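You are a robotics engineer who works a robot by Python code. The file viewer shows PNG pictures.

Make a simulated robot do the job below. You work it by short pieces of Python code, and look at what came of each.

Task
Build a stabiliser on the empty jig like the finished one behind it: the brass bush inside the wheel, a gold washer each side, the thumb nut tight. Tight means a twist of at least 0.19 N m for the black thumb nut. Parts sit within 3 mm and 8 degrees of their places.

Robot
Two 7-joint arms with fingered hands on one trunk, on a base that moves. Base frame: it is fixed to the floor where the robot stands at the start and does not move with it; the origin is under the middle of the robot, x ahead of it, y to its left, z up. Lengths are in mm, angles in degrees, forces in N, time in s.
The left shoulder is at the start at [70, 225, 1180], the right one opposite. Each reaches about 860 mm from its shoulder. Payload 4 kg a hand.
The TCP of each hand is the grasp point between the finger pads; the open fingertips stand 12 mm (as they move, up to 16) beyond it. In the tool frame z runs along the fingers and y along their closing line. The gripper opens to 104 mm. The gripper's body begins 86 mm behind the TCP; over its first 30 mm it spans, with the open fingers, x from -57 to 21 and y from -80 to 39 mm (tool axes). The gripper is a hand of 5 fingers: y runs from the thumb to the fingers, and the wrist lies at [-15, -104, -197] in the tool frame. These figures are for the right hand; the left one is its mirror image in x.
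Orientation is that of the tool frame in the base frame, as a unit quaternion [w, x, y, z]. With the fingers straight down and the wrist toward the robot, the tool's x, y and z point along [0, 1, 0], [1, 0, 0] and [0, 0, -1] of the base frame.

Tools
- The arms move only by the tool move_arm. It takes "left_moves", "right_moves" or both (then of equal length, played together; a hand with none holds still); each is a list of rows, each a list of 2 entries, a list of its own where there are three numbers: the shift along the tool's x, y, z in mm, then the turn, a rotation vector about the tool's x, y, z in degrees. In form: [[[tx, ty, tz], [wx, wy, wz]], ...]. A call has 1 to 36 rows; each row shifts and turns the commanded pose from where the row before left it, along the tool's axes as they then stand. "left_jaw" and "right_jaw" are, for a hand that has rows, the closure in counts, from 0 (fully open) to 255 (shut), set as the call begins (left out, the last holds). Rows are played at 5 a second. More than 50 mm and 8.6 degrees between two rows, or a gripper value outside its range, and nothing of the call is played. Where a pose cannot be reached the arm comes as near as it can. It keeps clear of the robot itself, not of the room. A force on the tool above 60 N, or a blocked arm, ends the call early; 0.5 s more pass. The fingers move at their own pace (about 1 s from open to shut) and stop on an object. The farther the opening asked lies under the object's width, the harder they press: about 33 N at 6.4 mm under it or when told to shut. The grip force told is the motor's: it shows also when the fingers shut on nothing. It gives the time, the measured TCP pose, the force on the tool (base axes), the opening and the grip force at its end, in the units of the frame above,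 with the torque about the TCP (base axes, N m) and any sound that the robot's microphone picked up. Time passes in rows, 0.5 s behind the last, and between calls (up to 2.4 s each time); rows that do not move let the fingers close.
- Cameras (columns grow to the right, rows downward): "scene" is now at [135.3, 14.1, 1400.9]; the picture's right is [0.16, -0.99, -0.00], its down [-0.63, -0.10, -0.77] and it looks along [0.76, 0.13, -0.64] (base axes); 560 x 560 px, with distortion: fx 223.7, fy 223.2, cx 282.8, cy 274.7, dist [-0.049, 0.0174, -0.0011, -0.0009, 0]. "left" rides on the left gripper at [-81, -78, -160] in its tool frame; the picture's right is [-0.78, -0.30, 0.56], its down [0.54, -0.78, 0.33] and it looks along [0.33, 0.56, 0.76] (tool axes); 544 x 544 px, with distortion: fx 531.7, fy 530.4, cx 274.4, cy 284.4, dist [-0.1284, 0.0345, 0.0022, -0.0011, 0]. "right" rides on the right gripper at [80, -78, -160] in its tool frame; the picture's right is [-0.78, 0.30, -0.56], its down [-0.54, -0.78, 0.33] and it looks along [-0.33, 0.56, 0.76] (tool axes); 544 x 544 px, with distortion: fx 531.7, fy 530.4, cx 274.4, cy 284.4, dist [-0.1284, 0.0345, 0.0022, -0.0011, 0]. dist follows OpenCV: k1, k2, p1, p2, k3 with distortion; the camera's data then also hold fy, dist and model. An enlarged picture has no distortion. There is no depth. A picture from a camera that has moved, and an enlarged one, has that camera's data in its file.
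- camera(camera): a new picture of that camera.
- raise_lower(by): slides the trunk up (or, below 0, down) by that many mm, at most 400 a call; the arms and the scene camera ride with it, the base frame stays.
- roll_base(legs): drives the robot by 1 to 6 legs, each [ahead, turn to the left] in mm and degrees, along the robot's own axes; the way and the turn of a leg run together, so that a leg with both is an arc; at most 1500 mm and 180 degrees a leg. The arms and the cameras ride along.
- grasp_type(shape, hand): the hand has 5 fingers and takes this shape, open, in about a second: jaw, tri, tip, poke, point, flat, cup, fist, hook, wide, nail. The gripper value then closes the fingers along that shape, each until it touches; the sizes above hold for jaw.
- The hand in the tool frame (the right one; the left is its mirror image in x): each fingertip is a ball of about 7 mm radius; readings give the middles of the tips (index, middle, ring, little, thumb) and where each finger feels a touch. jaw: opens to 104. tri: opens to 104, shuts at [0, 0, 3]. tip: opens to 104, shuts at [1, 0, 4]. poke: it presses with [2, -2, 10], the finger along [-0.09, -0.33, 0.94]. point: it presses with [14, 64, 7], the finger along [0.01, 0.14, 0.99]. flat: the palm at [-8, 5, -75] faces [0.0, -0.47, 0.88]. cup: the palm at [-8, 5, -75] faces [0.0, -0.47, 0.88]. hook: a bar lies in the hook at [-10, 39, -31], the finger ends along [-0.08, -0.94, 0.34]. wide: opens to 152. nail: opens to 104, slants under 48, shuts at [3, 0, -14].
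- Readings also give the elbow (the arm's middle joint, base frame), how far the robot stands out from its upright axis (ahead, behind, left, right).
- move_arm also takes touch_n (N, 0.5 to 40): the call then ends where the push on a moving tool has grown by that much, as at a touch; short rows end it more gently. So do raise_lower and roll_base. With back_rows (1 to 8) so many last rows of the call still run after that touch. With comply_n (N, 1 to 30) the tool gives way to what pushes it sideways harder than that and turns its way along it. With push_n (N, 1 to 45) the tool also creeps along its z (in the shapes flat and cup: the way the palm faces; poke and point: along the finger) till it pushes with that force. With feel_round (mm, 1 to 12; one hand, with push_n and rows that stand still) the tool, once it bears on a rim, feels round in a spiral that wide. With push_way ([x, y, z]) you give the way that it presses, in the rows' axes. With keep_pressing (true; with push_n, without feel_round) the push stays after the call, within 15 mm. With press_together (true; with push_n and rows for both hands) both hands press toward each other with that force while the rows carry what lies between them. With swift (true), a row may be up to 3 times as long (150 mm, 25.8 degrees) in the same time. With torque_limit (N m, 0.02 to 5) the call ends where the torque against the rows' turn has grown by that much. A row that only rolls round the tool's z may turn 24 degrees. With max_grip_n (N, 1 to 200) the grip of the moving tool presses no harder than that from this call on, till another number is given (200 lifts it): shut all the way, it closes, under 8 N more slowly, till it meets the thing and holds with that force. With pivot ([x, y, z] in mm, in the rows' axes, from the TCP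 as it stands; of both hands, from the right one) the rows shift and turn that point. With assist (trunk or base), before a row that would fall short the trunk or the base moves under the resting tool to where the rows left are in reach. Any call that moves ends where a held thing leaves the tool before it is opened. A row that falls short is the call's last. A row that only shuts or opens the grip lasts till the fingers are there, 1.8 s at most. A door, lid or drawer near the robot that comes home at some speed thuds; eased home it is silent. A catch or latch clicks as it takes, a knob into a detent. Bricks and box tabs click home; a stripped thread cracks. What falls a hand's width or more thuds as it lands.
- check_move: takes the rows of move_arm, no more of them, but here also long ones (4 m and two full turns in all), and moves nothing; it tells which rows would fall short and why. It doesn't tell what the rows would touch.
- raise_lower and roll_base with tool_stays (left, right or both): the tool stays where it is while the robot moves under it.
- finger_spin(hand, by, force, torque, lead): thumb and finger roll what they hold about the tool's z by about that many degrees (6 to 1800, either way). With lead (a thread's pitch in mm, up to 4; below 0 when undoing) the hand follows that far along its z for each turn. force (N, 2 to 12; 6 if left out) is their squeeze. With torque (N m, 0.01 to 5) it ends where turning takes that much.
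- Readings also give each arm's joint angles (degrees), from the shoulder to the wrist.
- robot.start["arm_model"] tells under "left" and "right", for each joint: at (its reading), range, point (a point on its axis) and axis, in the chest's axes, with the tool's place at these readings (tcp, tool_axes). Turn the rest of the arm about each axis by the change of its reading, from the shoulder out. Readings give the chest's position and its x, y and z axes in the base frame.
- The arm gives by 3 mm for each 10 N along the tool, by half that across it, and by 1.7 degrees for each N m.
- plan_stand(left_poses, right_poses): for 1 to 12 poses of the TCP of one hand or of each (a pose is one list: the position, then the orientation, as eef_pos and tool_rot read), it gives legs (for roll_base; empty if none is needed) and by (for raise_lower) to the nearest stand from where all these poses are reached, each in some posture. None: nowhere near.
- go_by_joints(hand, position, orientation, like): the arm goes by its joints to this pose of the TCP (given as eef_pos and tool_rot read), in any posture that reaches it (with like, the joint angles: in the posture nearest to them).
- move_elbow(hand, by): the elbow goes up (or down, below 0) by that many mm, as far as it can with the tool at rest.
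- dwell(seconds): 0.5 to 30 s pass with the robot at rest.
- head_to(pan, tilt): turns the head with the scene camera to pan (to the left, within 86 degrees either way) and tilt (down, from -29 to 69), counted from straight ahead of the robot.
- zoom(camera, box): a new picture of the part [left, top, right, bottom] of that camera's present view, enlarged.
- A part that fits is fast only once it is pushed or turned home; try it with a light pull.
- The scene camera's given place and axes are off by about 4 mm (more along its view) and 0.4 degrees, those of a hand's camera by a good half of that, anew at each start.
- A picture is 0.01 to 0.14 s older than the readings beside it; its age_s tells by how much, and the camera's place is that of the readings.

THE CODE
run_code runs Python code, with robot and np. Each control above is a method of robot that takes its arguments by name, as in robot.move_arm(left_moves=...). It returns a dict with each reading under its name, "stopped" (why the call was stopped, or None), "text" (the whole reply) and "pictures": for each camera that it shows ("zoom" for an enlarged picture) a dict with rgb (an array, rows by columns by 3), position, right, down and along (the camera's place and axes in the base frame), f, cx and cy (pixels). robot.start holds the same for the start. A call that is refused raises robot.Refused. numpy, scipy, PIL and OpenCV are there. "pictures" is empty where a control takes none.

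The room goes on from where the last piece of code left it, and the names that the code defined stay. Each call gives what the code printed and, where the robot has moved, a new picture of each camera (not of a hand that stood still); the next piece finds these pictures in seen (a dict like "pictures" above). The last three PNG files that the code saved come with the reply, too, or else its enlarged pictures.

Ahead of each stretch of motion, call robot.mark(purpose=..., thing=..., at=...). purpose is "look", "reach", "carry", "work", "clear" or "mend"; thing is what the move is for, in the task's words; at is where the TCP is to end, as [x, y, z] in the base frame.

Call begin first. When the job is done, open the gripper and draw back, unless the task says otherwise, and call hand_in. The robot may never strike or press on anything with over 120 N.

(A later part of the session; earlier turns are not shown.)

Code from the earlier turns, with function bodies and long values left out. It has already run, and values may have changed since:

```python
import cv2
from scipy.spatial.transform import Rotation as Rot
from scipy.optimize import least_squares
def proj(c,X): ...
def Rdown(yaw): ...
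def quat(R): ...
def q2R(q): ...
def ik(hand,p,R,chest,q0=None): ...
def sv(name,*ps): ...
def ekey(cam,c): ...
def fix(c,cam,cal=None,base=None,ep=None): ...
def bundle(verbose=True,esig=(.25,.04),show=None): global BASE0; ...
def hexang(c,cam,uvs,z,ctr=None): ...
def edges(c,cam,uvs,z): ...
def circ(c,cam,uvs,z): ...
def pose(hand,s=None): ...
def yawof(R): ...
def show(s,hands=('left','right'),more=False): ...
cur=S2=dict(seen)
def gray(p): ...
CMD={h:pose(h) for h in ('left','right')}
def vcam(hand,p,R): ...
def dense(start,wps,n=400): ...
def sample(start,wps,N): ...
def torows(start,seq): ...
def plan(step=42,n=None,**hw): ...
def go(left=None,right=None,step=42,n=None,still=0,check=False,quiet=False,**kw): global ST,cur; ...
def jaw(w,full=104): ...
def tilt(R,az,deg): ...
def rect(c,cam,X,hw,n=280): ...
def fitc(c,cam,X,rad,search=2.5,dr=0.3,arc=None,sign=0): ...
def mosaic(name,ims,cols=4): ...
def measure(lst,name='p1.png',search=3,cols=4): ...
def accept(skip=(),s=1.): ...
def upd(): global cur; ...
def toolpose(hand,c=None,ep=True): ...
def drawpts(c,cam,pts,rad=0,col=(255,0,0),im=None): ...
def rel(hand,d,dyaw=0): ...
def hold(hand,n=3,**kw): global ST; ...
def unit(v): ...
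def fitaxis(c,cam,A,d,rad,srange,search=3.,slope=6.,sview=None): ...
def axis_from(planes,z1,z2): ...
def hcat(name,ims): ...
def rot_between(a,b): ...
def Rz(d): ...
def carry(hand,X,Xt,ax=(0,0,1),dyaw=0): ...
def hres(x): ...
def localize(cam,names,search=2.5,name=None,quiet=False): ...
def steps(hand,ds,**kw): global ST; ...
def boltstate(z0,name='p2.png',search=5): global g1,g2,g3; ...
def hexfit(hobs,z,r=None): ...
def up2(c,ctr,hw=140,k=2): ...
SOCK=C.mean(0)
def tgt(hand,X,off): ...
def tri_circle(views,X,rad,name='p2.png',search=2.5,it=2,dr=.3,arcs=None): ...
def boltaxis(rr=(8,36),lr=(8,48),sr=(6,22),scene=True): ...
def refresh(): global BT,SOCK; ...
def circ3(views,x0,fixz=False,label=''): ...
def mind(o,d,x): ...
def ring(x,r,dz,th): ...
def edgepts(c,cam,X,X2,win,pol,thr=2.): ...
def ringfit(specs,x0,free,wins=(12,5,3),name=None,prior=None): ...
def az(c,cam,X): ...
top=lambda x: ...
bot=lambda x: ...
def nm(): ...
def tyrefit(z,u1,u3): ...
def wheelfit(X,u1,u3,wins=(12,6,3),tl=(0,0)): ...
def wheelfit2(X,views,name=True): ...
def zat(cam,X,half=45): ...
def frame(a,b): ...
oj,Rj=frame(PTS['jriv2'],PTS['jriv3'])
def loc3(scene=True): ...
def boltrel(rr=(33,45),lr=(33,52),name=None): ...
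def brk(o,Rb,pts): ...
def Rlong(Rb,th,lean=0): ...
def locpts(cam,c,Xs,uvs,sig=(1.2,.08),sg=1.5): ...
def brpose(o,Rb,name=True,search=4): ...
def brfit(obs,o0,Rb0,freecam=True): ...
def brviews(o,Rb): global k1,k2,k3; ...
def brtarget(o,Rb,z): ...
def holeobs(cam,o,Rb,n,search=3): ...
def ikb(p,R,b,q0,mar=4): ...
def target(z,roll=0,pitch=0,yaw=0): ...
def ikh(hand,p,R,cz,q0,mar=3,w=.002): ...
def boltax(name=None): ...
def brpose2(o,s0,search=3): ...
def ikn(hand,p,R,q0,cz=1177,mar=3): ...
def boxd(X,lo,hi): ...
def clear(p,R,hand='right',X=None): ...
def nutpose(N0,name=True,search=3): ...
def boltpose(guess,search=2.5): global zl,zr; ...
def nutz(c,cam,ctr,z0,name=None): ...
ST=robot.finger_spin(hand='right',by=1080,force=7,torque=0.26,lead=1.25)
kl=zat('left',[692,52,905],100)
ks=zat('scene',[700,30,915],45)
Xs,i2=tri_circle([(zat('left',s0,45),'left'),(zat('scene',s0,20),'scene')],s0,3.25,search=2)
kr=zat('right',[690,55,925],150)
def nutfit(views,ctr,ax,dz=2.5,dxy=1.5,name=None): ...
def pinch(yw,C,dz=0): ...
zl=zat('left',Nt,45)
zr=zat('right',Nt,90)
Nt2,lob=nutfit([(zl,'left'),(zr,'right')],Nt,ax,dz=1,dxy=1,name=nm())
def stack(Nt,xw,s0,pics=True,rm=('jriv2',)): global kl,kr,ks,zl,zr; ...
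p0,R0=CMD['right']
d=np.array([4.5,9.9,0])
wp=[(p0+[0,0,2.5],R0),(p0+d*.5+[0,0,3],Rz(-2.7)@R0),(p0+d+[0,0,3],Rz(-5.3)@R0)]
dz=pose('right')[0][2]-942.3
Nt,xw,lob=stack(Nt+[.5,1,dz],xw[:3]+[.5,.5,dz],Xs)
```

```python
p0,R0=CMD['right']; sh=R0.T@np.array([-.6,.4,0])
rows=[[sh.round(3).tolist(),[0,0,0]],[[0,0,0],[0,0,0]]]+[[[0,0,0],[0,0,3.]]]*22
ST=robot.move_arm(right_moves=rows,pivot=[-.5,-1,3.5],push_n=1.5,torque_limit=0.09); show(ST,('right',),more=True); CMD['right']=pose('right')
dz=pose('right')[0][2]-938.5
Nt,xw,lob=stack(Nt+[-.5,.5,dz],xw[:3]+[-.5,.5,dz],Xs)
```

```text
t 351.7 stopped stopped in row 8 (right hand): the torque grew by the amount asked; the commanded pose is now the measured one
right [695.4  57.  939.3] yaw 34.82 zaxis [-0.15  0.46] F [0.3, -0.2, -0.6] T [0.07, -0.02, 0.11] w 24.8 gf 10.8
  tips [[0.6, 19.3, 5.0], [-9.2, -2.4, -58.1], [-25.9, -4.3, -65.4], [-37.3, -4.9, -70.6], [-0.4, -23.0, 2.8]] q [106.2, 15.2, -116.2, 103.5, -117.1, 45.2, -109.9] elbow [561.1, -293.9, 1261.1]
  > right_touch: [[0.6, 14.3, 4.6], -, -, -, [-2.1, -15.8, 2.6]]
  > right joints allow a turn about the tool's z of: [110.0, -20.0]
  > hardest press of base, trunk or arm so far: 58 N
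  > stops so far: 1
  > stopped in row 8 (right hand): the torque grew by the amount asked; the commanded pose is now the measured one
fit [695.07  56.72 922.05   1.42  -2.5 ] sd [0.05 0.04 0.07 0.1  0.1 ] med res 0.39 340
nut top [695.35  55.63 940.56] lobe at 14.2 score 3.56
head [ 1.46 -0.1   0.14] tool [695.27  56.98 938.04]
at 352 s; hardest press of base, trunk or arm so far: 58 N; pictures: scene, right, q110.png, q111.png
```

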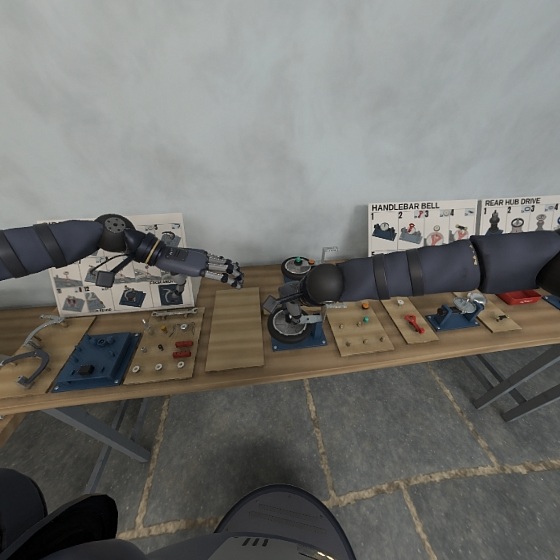

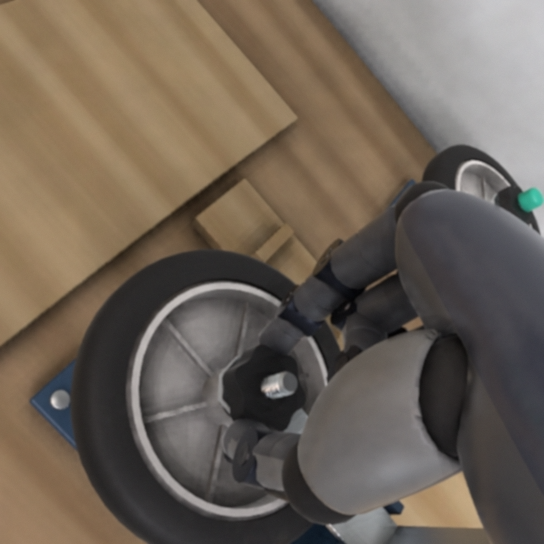

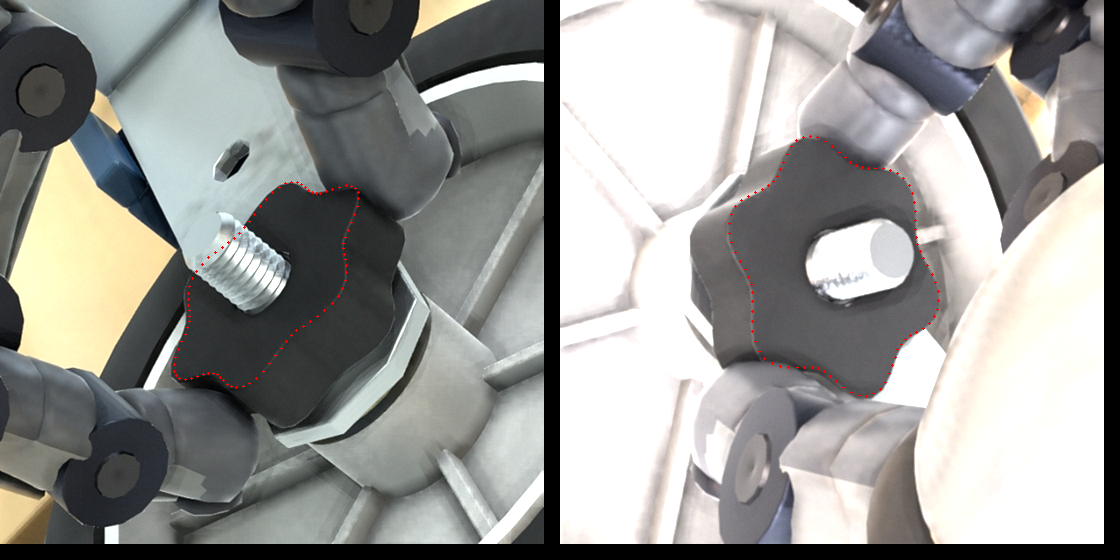

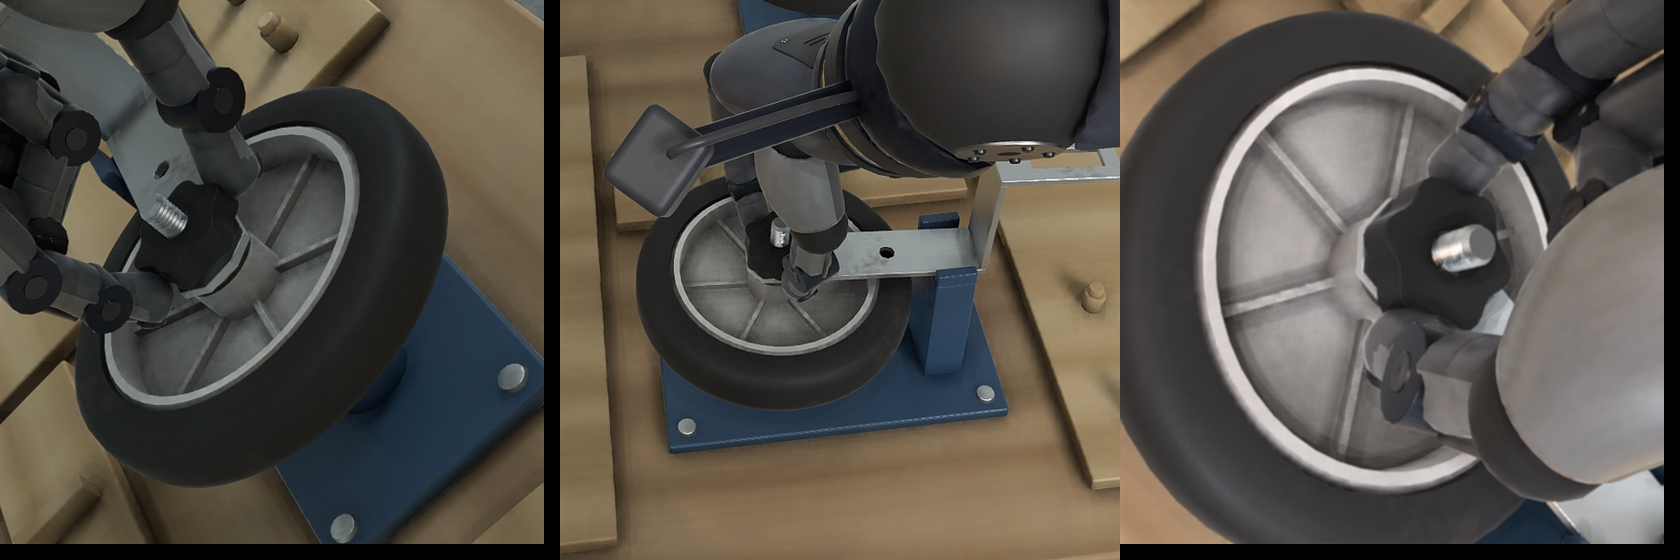

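```python
p0,R0=CMD['right']; AX=np.array([692.7,58.35,889.15])
d=Rj@np.array([-2.0,-1.3,0]); c0=p0+R0@[-.5,-1,3.5]
def about(c,R): return (c-R@np.array([-.5,-1,3.5]),R)
wp=[about(c0+d*.3+[0,0,.8],Rz(6)@R0),about(c0+d+[0,0,.8],Rz(9)@R0),about(c0+d+[0,0,-.6],Rz(9)@R0)]
go(right=wp,n=6,still=3); print(ST['right_fingertips'])
def headoff(Nt,xw):
    ax=Rot.from_rotvec(np.radians([-xw[4],xw[3],0])).as_matrix()[:,2]
    h1=Nt-ax*51.2-AX; h2=xw[:3]-ax*32.8-AX; print('head offset in jig axes: by nut',Rj.T@h1,'by wheel',Rj.T@h2,'tilt',Rj.T@[xw[3],xw[4],0]); return (h1+h2)/2
Nt,xw,lob=stack(Nt+d,xw[:3]+d,Xs,pics=False); h=headoff(Nt,xw)
```

```text
t 353.8 stopped None
right [693.4  59.7 937.6] yaw 43.69 zaxis [-0.18  0.45] F [0.6, 1.0, -2.3] T [-0.03, 0.02, 0.07] w 24.8 gf 11.3
  > left_mean force: [0.24, -0.28, -0.22]
  > right_mean force: [0.69, 0.35, -2.31]
  > right_touch: [[-0.6, 15.1, 4.6], -, -, -, [0.6, -17.0, 3.3]]
  > right joints allow a turn about the tool's z of: [120.0, -10.0]
  > hardest press of base, trunk or arm so far: 58 N
  > stops so far: 1
[[0.6, 19.3, 5.0], [-9.2, -2.4, -58.1], [-25.9, -4.3, -65.4], [-37.3, -4.9, -70.6], [0.9, -21.9, 2.3]]
fit [692.73  58.05 920.52   0.82  -1.68] sd [0.04 0.04 0.06 0.1  0.09] med res 0.32 328
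nut top [692.88  57.12 939.31] lobe at 15.7 score 3.92
head [-0.54  0.75 -1.41] tool [693.07  58.11 937.15]
head offset in jig axes: by nut [-0.42 -0.46 -1.01] by wheel [-0.76 -0.23 -1.41] tilt [1.84 0.31 0.  ]
at 354 s; hardest press of base, trunk or arm so far: 58 N; pictures: scene, right, q112.png
```

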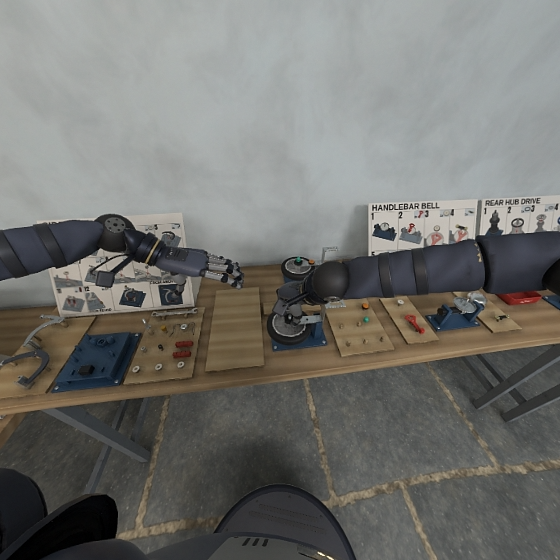

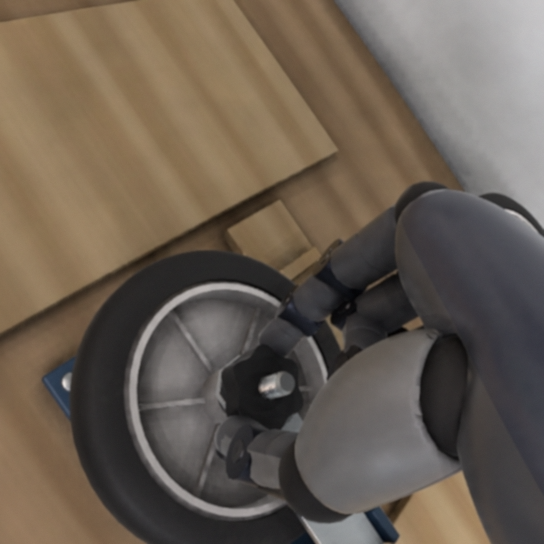

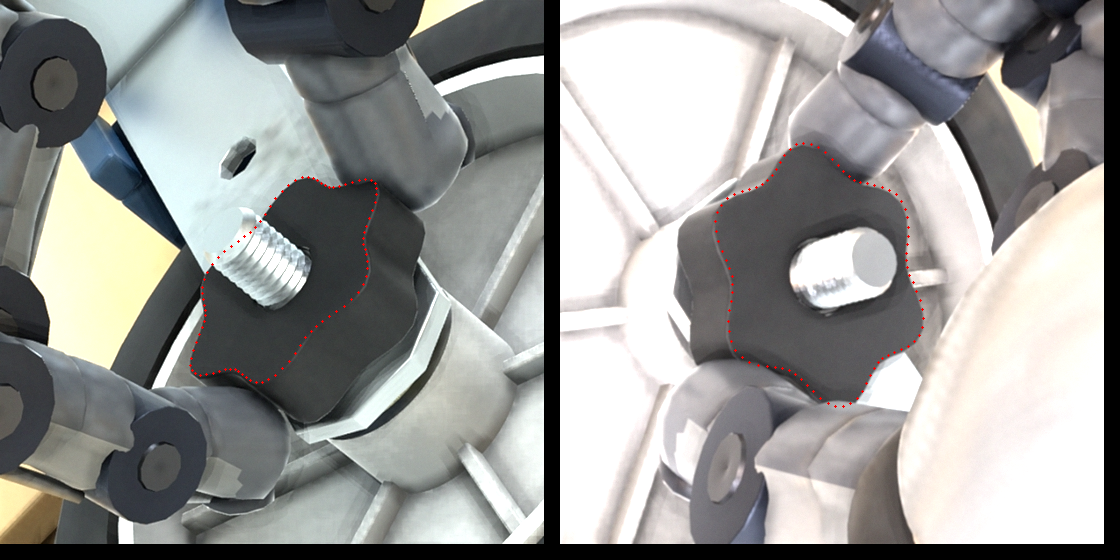

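```python
steps('right',[[-.05,.3,-1],[-.05,.3,-1],[0,.3,-1],[0,.1,-1],[0,0,-1],[0,0,-.7],[0,0,0],[0,0,0]],touch_n=5); print(ST['right_fingertips'])
dz=pose('right')[0][2]-937.6
Nt,xw,lob=stack(np.array([692.7,58.2,936.]),np.array([692.7,58.2,917.5]),Xs); h=headoff(Nt,xw)
```

```text
t 355.5 stopped stopped in row 6 (right hand): the force on the tool changed by as much as was asked; the commanded pose now lies on the row's line, as far along as the tool got
right [693.   59.5 936.9] yaw 43.59 zaxis [-0.23  0.35] F [-0.5, -0.6, -0.5] T [0.02, -0.02, 0.01] w 25.9 gf 11.2
  > right_touch: [[-0.1, 15.0, 4.4], -, -, -, [-0.2, -17.9, 3.0]]
  > right joints allow a turn about the tool's z of: [110.0, -10.0]
  > hardest press of base, trunk or arm so far: 58 N
  > stops so far: 1
  > stopped in row 6 (right hand): the force on the tool changed by as much as was asked; the commanded pose now lies on the row's line, as far along as the tool got
[[0.8, 18.9, 4.2], [-9.2, -2.4, -58.1], [-25.9, -4.3, -65.4], [-37.3, -4.9, -70.6], [0.9, -21.9, 2.3]]
fit [692.89  58.49 920.09   0.87  -1.19] sd [0.04 0.03 0.05 0.07 0.08] med res 0.25 326
nut top [693.29  57.62 938.53] lobe at 14.8 score 3.92
head [-0.41  0.92 -1.86] tool [692.86  59.06 936.89]
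head offset in jig axes: by nut [-0.37 -0.08 -1.8 ] by wheel [-0.88 -0.06 -1.85] tilt [1.39 0.49 0.  ]
at 355 s; hardest press of base, trunk or arm so far: 58 N; pictures: scene, q113.png, q114.png
```

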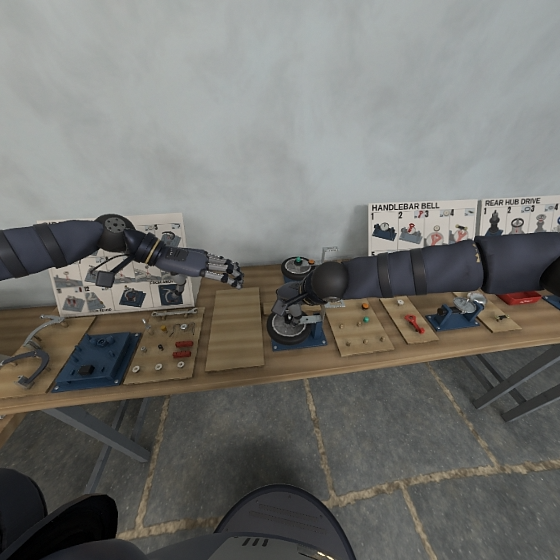

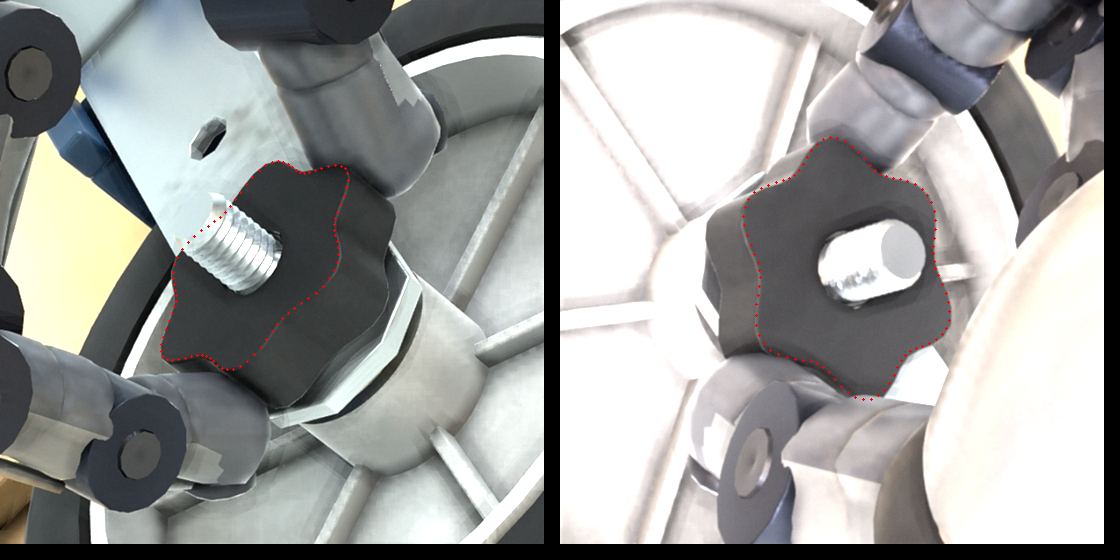

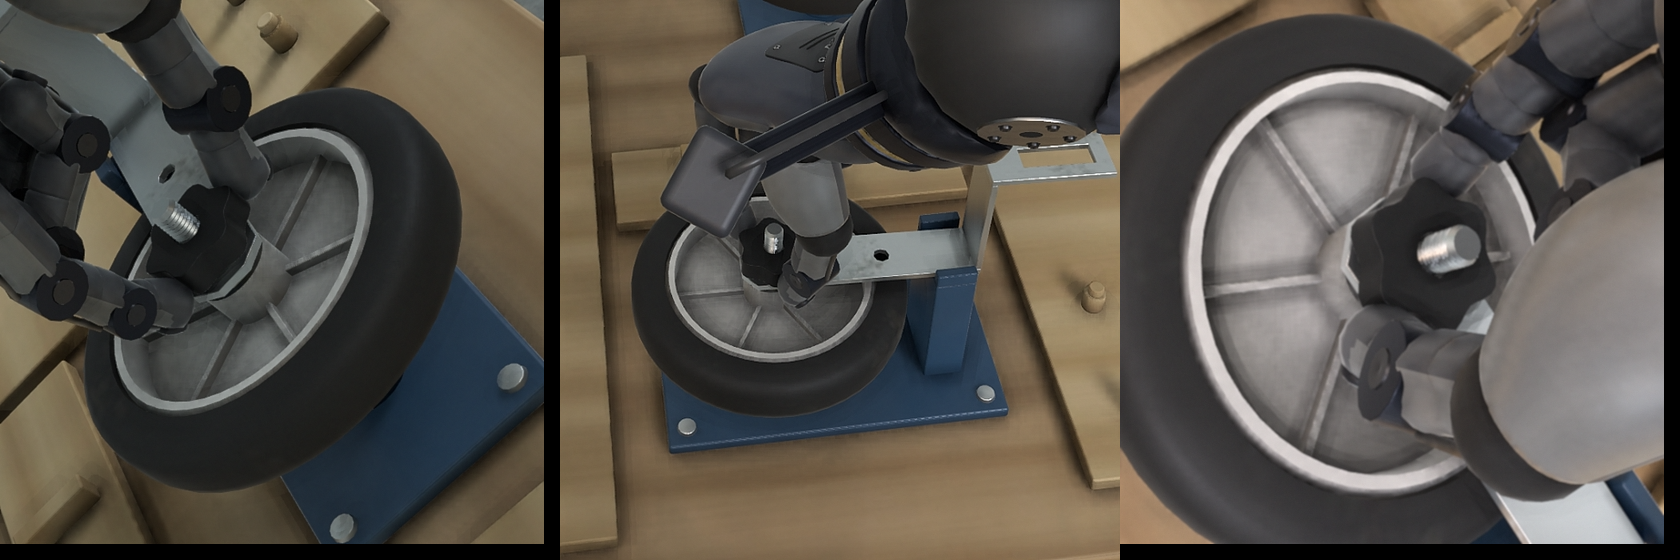

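```python
rows=[[[0,0,0],[0,0,0]]]*2+[[[0,0,0],[0,0,-1.2]]]*7+[[[0,0,0],[0,0,0]]]*3
ST=robot.move_arm(right_moves=rows,pivot=[-.3,-1.2,3.5],push_n=5,torque_limit=0.08); show(ST,('right',),more=True); CMD['right']=pose('right')
dz=pose('right')[0][2]-936.9
Nt,xw,lob=stack(Nt+[0,0,dz],xw[:3]+[0,0,dz],Xs,pics=False); h=headoff(Nt,xw)
```

```text
t 358.8 stopped stopped in row 11 (right hand): the torque grew by the amount asked; the commanded pose is now the measured one
right [692.2  59.4 934.6] yaw 51.57 zaxis [-0.22  0.08] F [-0.1, 2.0, 0.6] T [-0.02, -0.02, -0.09] w 26.4 gf 11.0
  tips [[0.4, 19.2, 3.8], [-9.2, -2.4, -58.1], [-25.9, -4.3, -65.4], [-37.3, -4.9, -70.6], [2.3, -22.4, 2.9]] q [105.7, 16.8, -117.5, 100.5, -105.5, 34.3, -135.8] elbow [558.3, -304.7, 1258.1]
  > left_mean force: [0.67, -0.1, 0.16]
  > right_mean force: [-1.06, 2.25, 2.9]
  > right_touch: [[0.4, 15.4, 3.7], -, -, -, [0.0, -16.9, 1.8]]
  > right joints allow a turn about the tool's z of: [120.0, -10.0]
  > hardest press of base, trunk or arm so far: 58 N
  > stops so far: 1
  > stopped in row 11 (right hand): the torque grew by the amount asked; the commanded pose is now the measured one
fit [692.49  58.96 917.19  -0.36   0.47] sd [0.04 0.03 0.05 0.07 0.07] med res 0.26 323
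nut top [692.6   58.46 935.73] lobe at 18.7 score 4.34
head [-0.1   0.44 -4.76] tool [692.1   59.15 934.17]
head offset in jig axes: by nut [ 0.36  0.11 -4.62] by wheel [-0.33  0.1  -4.76] tilt [-0.55 -0.21  0.  ]
at 359 s; hardest press of base, trunk or arm so far: 58 N; pictures: scene, right, q115.png
```

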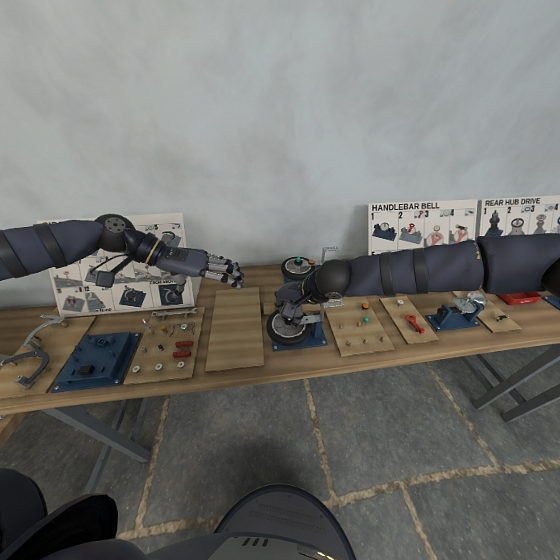

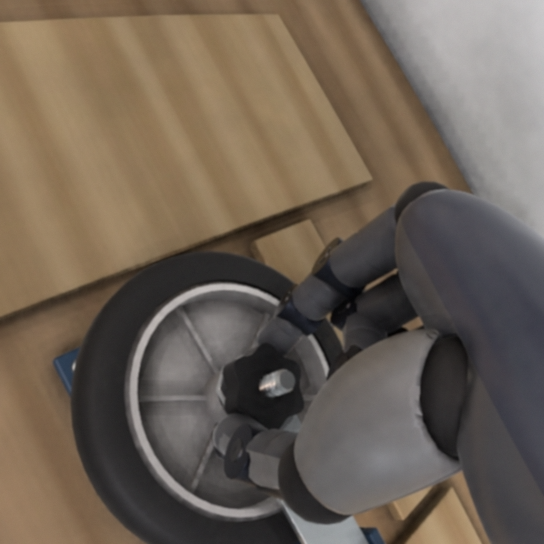

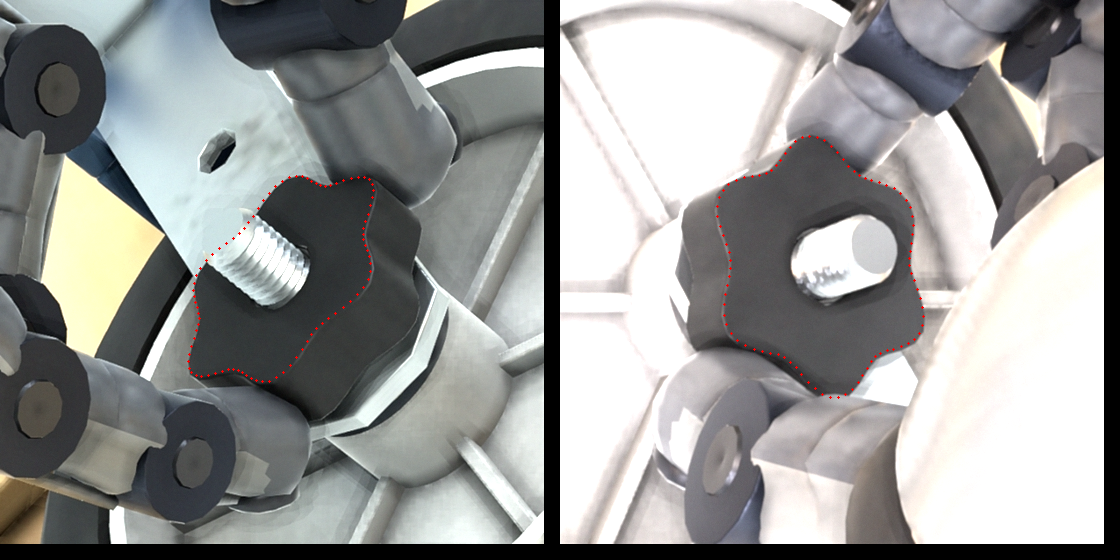

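```python
robot.mark(purpose='work',thing='thumb nut',at=[693,58,933])
rows=[[[0,0,0],[0,0,0]]]*3+[[[0,0,0],[0,0,1.5]]]*14+[[[0,0,0],[0,0,0]]]*3
ST=robot.move_arm(right_moves=rows,right_jaw=255,max_grip_n=20,pivot=[-.2,-1.2,3.5],push_n=10,torque_limit=0.23); show(ST,('right',),more=True); CMD['right']=pose('right')
Nt,xw,lob=stack(Nt,xw[:3],Xs,pics=False); h=headoff(Nt,xw)
```

```text
t 363.0 stopped stopped in row 15 (right hand): the held thing left the tool; the commanded pose is now the measured one
right [691.   61.6 929.1] yaw 36.25 zaxis [-0.1   0.31] F [-1.8, 2.5, 2.8] T [-0.13, -0.11, 0.03] w 0.0 gf 11.7
  tips [[1.8, 4.7, 4.2], [-9.1, -4.6, -47.2], [-25.1, -7.1, -55.7], [-35.5, -7.4, -62.1], [-3.4, -2.3, 1.8]] q [104.1, 15.0, -115.6, 103.2, -118.7, 45.1, -110.9] elbow [563.0, -294.7, 1250.7]
  > right_touch: [[-2.2, 5.4, 7.3], -, -, -, [-0.9, -2.5, 8.2]]
  > right joints allow a turn about the tool's z of: [100.0, -20.0]
  > hardest press of base, trunk or arm so far: 58 N
  > stops so far: 1
  > stopped in row 15 (right hand): the held thing left the tool; the commanded pose is now the measured one
fit [691.71  59.68 918.35   1.82   0.54] sd [0.17 0.17 0.29 0.29 0.33] med res 0.92 54
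nut top [694.    60.21 934.27] lobe at 31.5 score 2.69
head [-2.14  1.12 -3.59] tool [690.71  61.78 927.89]
head offset in jig axes: by nut [-1.41  0.09 -6.06] by wheel [-1.57 -1.65 -3.59] tilt [0.  1.9 0. ]
at 364 s; hardest press of base, trunk or arm so far: 58 N; pictures: scene, right, q116.png
```

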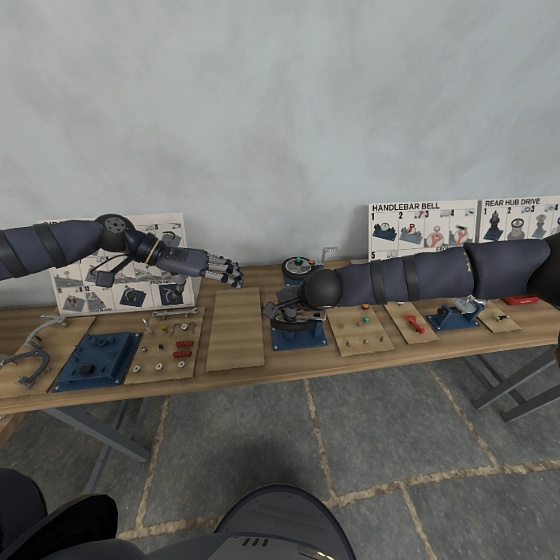

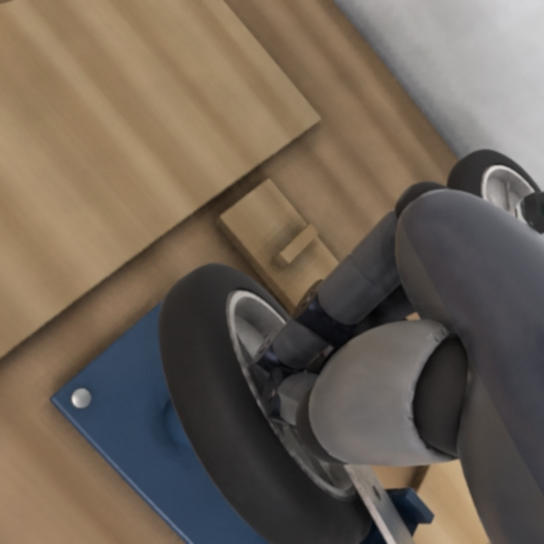

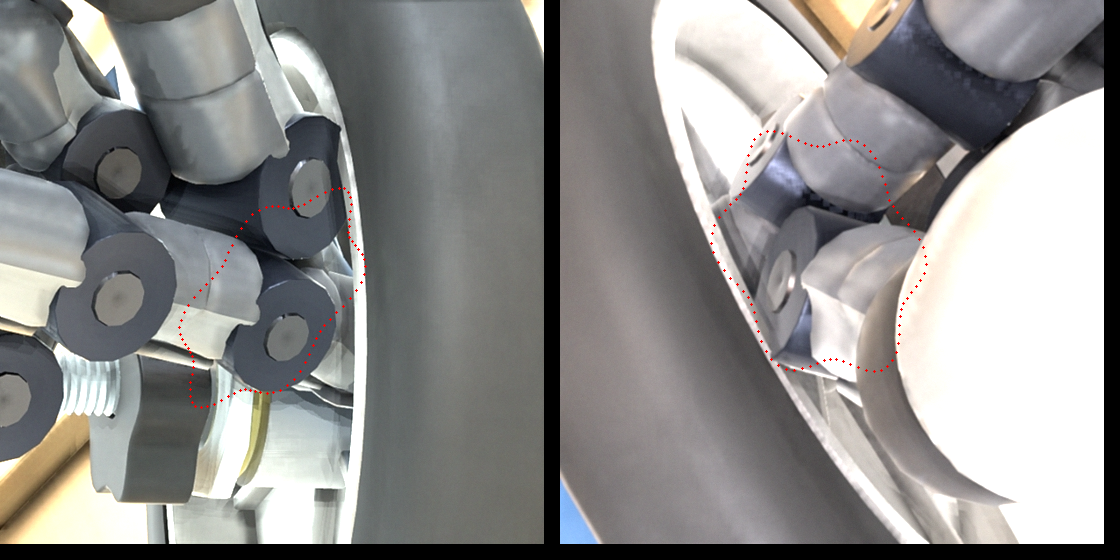

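```python
print(ST['text'])
sv(nm(),cur['left'],zat('left',[705,52,905],120),zat('scene',[710,30,915],45))
sv(nm(),zat('right',[690,55,900],230),zat('scene',[715,-30,930],28),zat('left',[725,-25,930],60))
```

```text
t: 363.0
left_eef_pos: [661.6, 248.0, 1026.1]
left_tool_rot: [0.115, 0.988, 0.074, 0.072]
left_force: [0.3, 0.9, 0.2]
left_ft_torque: [-0.01, -0.01, -0.01]
left_grip_width: 151.7
left_grip_force: 0.1
left_shape: wide
left_fingertips: [[-5.2, 82.5, -15.3], [11.5, 82.4, -12.9], [27.4, 82.9, -16.7], [44.8, 76.3, -35.5], [-0.5, -84.4, -14.4]]
left_joint angles: [126.3, 70.6, -131.4, 105.7, 145.3, -49.3, -74.8]
left_elbow: [355.9, 531.5, 1242.7]
right_eef_pos: [691.0, 61.6, 929.1]
right_tool_rot: [-0.002, 0.452, 0.892, 0.002]
right_force: [-1.8, 2.5, 2.8]
right_ft_torque: [-0.13, -0.11, 0.03]
right_grip_width: 0.0
right_grip_force: 11.7
right_shape: tip
right_fingertips: [[1.8, 4.7, 4.2], [-9.1, -4.6, -47.2], [-25.1, -7.1, -55.7], [-35.5, -7.4, -62.1], [-3.4, -2.3, 1.8]]
right_touch: [[-2.2, 5.4, 7.3], -, -, -, [-0.9, -2.5, 8.2]]
right_joint angles: [104.1, 15.0, -115.6, 103.2, -118.7, 45.1, -110.9]
right_elbow: [563.0, -294.7, 1250.7]
right joints allow a turn about the tool's z of: [100.0, -20.0]
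trunk travel left (down, up): [-674.0, 266.0]
robot x, y, heading: [177.7, 3.0, -0.0]
stands out: [570.0, 270.0, 605.0, 360.0]
chest position: [177.2, -0.7, 1178.7]
chest axes: [[1.0, -0.0021, 0.0001], [0.0021, 1.0, 0.0], [-0.0001, 0.0, 1.0]]
head pan, tilt: [9.4, 39.7]
hardest press of base, trunk or arm so far: 58 N
stops so far: 1
stopped in row 15 (right hand): the held thing left the tool; the commanded pose is now the measured one
at 364 s; hardest press of base, trunk or arm so far: 58 N; pictures: q117.png, q118.png
```

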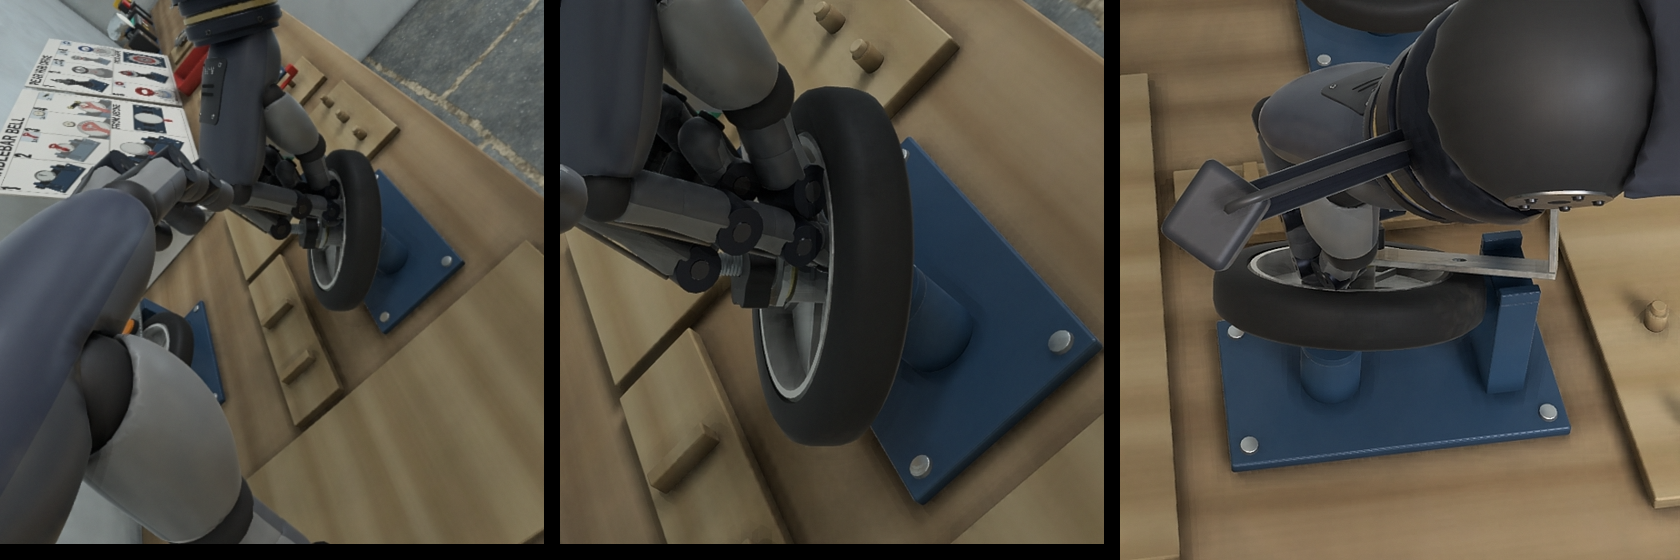

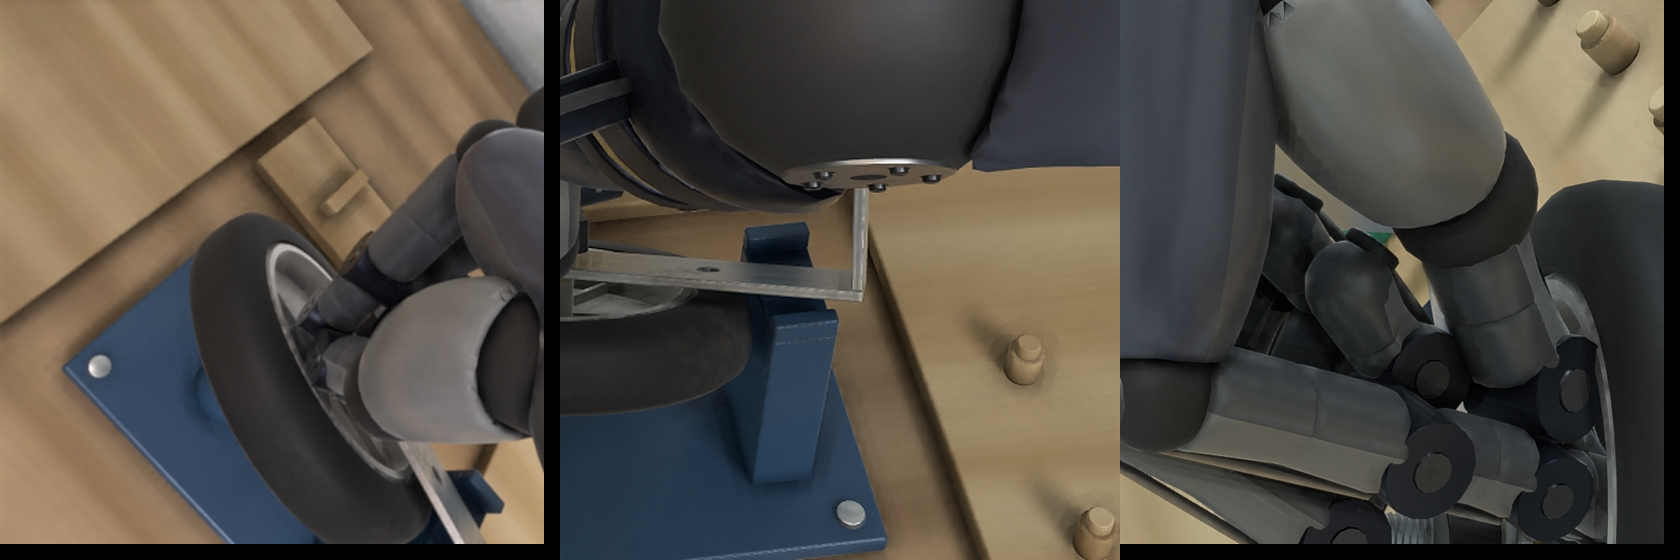

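```python
localize('left',['jriv1','jriv2'],search=3,name=nm()); localize('scene',['jriv2','jriv3','mriv1'],search=4); localize('right',['jriv2'],search=3.5)
kl=zat('left',[715,60,910],80); ks=zat('scene',[715,40,915],36); kr=zat('right',[700,58,915],170)
sv(nm(),*[np.clip(k['rgb']*1.5,0,255).astype(np.uint8) for k in (kl,ks,kr)])
```

```text
left epoch [-0.66  0.58  0.06  0.03  0.04 -0.01] res px {'jriv1': 0.9, 'jriv2': 0.2}
scene epoch [-0.25 -0.15  0.12 -0.01  0.03 -0.01] res px {'jriv2': 0.4, 'jriv3': 0.3, 'mriv1': 0.5}
right epoch [-0.08 -0.42  0.05 -0.01  0.   -0.01] res px {'jriv2': 0.2}
at 364 s; hardest press of base, trunk or arm so far: 58 N; pictures: q119.png, q120.png
```

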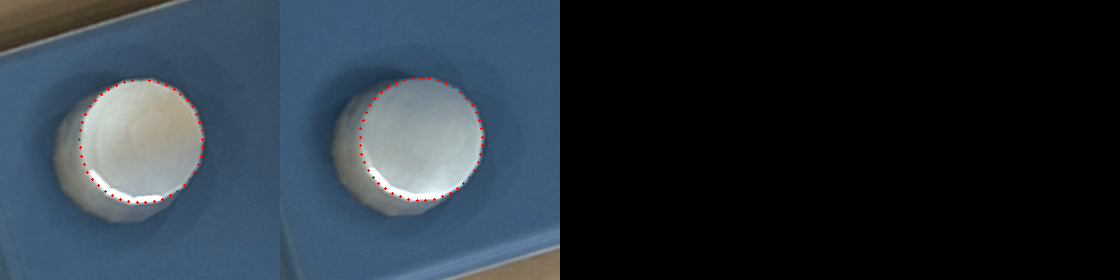

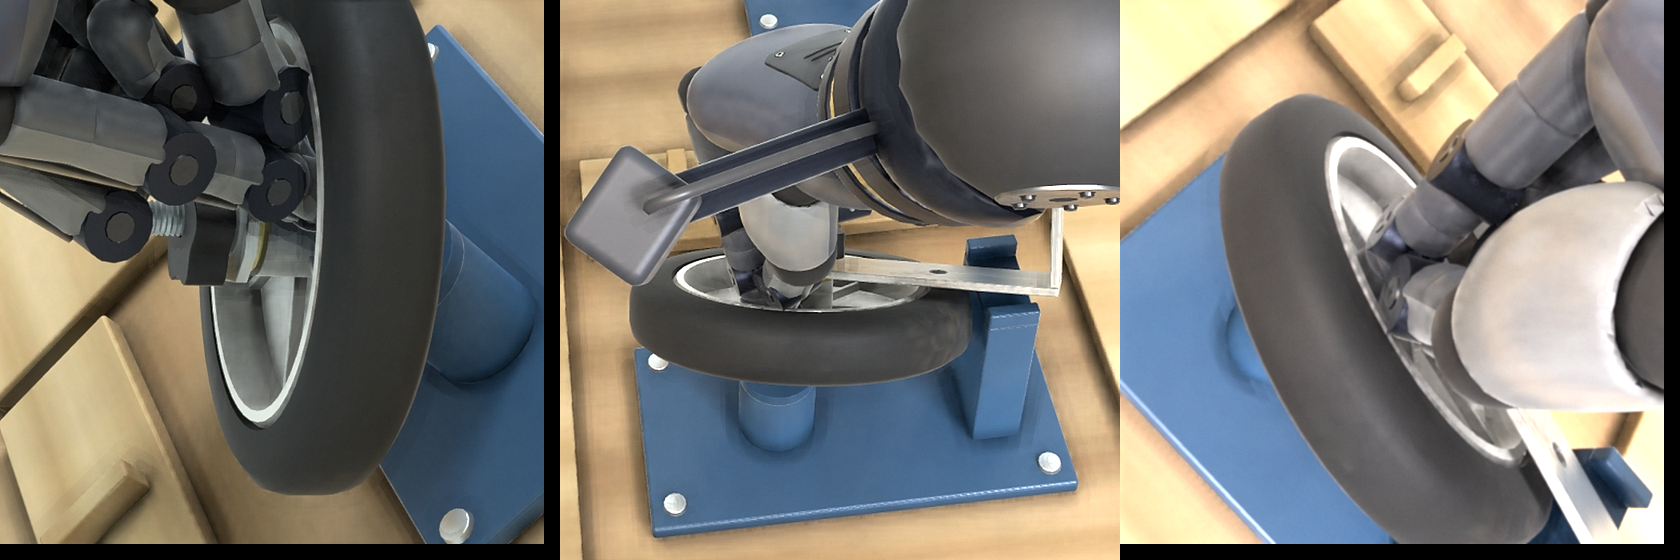

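```python
def circfit(obs,x0,r=44.75):
    th=np.arange(0,360,.5)
    def res(x):
        out=[]
        for c,cam,uv in obs:
            U=proj(fix(c,cam),ring(np.array(x),r,0,th))
            out+=[np.linalg.norm(U-q,axis=1).min() for q in np.array(uv,float)]
        return np.array(out)
    s=least_squares(res,x0,diff_step=None,x_scale=[1,1,1,1,1],loss='soft_l1',method='trf',jac='3-point'); print(s.x,np.abs(s.fun).round(1)); return s.x
obs=[(kl,'left',[(213,300),(217,345),(228,390),(243,416),(258,423),(280,408),(300,365),(314,305),(322,230),(322,160),(314,80),(302,38),(286,24)]),
     (ks,'scene',[(112,280),(120,266),(140,257),(125,294),(160,305),(210,311),(260,313),(310,311),(350,303),(368,293)]),
     (kr,'right',[(224,136),(208,150),(205,180),(215,225),(240,285),(272,345),(310,402),(350,446),(385,464),(401,457),(250,145),(280,166)])]
from scipy.optimize import minimize
x=circfit(obs,[718,64,912,38,11.])
x=circfit(obs,x)
xw=x.copy(); Qw=Rot.from_rotvec(np.radians([-xw[4],xw[3],0])).as_matrix(); ax=Qw[:,2]
J=lambda X:(np.atleast_2d(X)-[692.7,58.35,0])@Rj
print('centre (jig)',J(xw[:3]),'axis',Rj.T@ax,'tilt',np.degrees(np.arccos(ax[2])))
print('head bottom',J(xw[:3]-ax*32.8),'head top',J(xw[:3]-ax*27.5),'nut top',J(xw[:3]+ax*18.5),'bolt tip',J(xw[:3]+ax*29.4))
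th=np.arange(0,360,5.)
ims=[]
for k,cam in ((kl,'left'),(ks,'scene'),(kr,'right')):
    im=np.clip(k['rgb']*1.5,0,255).astype(np.uint8)
    for r_,dz,col in ((44.75,0,(255,0,0)),(62,-12,(0,255,0)),(52,-24.5,(255,255,0)),(15.7,18.5,(0,255,255))):
        for u,v in proj(fix(k,cam),ring(xw,r_,dz,th)): cv2.circle(im,(int(u),int(v)),1,col,-1)
    ims.append(im)
sv(nm(),*ims)
```

```text
[709.36  53.53 917.78  36.29   4.08] [0.8 0.6 0.5 0.2 0.5 0.4 0.7 0.1 0.9 1.5 0.1 2.7 0.1 2.3 0.9 1.7 3.7 2.6 0.5 0.1 0.8 1.8 4.9 0.4 1.1 1.6 0.6 2.  2.6 1.8 0.2 2.1 3.4 0.8 2.2]
[709.36  53.53 917.78  36.29   4.08] [0.8 0.6 0.5 0.2 0.5 0.4 0.7 0.1 0.9 1.5 0.1 2.7 0.1 2.3 0.9 1.7 3.7 2.6 0.5 0.1 0.8 1.8 4.9 0.4 1.1 1.6 0.6 2.  2.6 1.8 0.2 2.1 3.4 0.8 2.2]
centre (jig) [[  9.41  14.57 917.78]] axis [0.11 0.59 0.8 ] tilt 36.521514444411
head bottom [[  5.92  -4.63 891.42]] head top [[  6.48  -1.53 895.68]] nut top [[ 11.37  25.41 932.65]] bolt tip [[ 12.53  31.79 941.41]]
at 364 s; hardest press of base, trunk or arm so far: 58 N; pictures: q121.png
```

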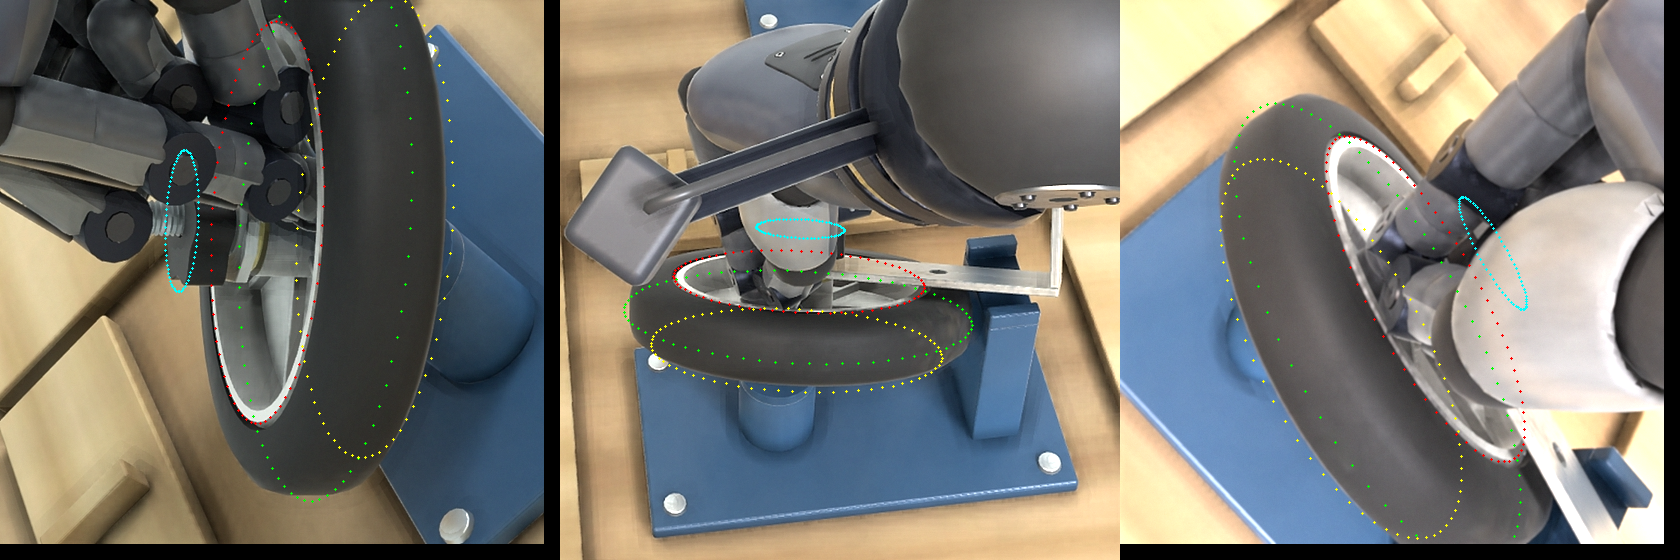

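```python
ST=robot.dwell(seconds=1); show(ST,('right',),more=True)
upd(); localize('left',['jriv1','jriv2'],search=3,quiet=True); localize('scene',['jriv2','jriv3','mriv1'],search=4,quiet=True); localize('right',['jriv2'],search=3.5,quiet=True)
pt,Rt=toolpose('right'); print('tool jig',J(pt))
tips=np.array(ST['right_fingertips']); W=lambda X:(np.atleast_2d(X)-xw[:3])@(Qw@Rj)
print('tips in wheel frame',W(pt+tips@Rt.T).round(1))
a=zat('left',pt+[10,0,5],45); b=zat('scene',pt+[10,-20,0],20); c=zat('right',pt,90)
sv(nm(),*[np.clip(k['rgb']*1.8,0,255).astype(np.uint8) for k in (a,b,c)])
```

```text
t 365.1 stopped None
right [692.3  61.3 928.2] yaw 36.25 zaxis [-0.1   0.05] F [-0.7, 1.1, 3.6] T [-0.01, -0.01, -0.01] w 0.0 gf 5.0
  tips [[2.9, -1.7, 1.5], [-9.2, -3.7, -50.7], [-24.9, -7.2, -58.8], [-36.3, -7.3, -65.4], [-4.1, 2.1, 1.8]] q [104.0, 15.0, -115.7, 103.1, -118.8, 45.2, -110.7] elbow [563.0, -294.7, 1250.7]
  > left_mean force: [0.2, 0.01, 0.1]
  > right_mean force: [-0.62, 1.5, 3.57]
  > hardest press of base, trunk or arm so far: 58 N
  > stops so far: 1
tool jig [[ -2.31  -0.63 928.55]]
tips in wheel frame [[-14.2 -19.4  -4.4]
 [ -7.7 -48.6  40.1]
 [  7.2 -52.3  49.4]
 [ 17.1 -53.5  58. ]
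 [ -9.  -14.6  -0.7]]
at 365 s; hardest press of base, trunk or arm so far: 58 N; pictures: scene, q122.png
```

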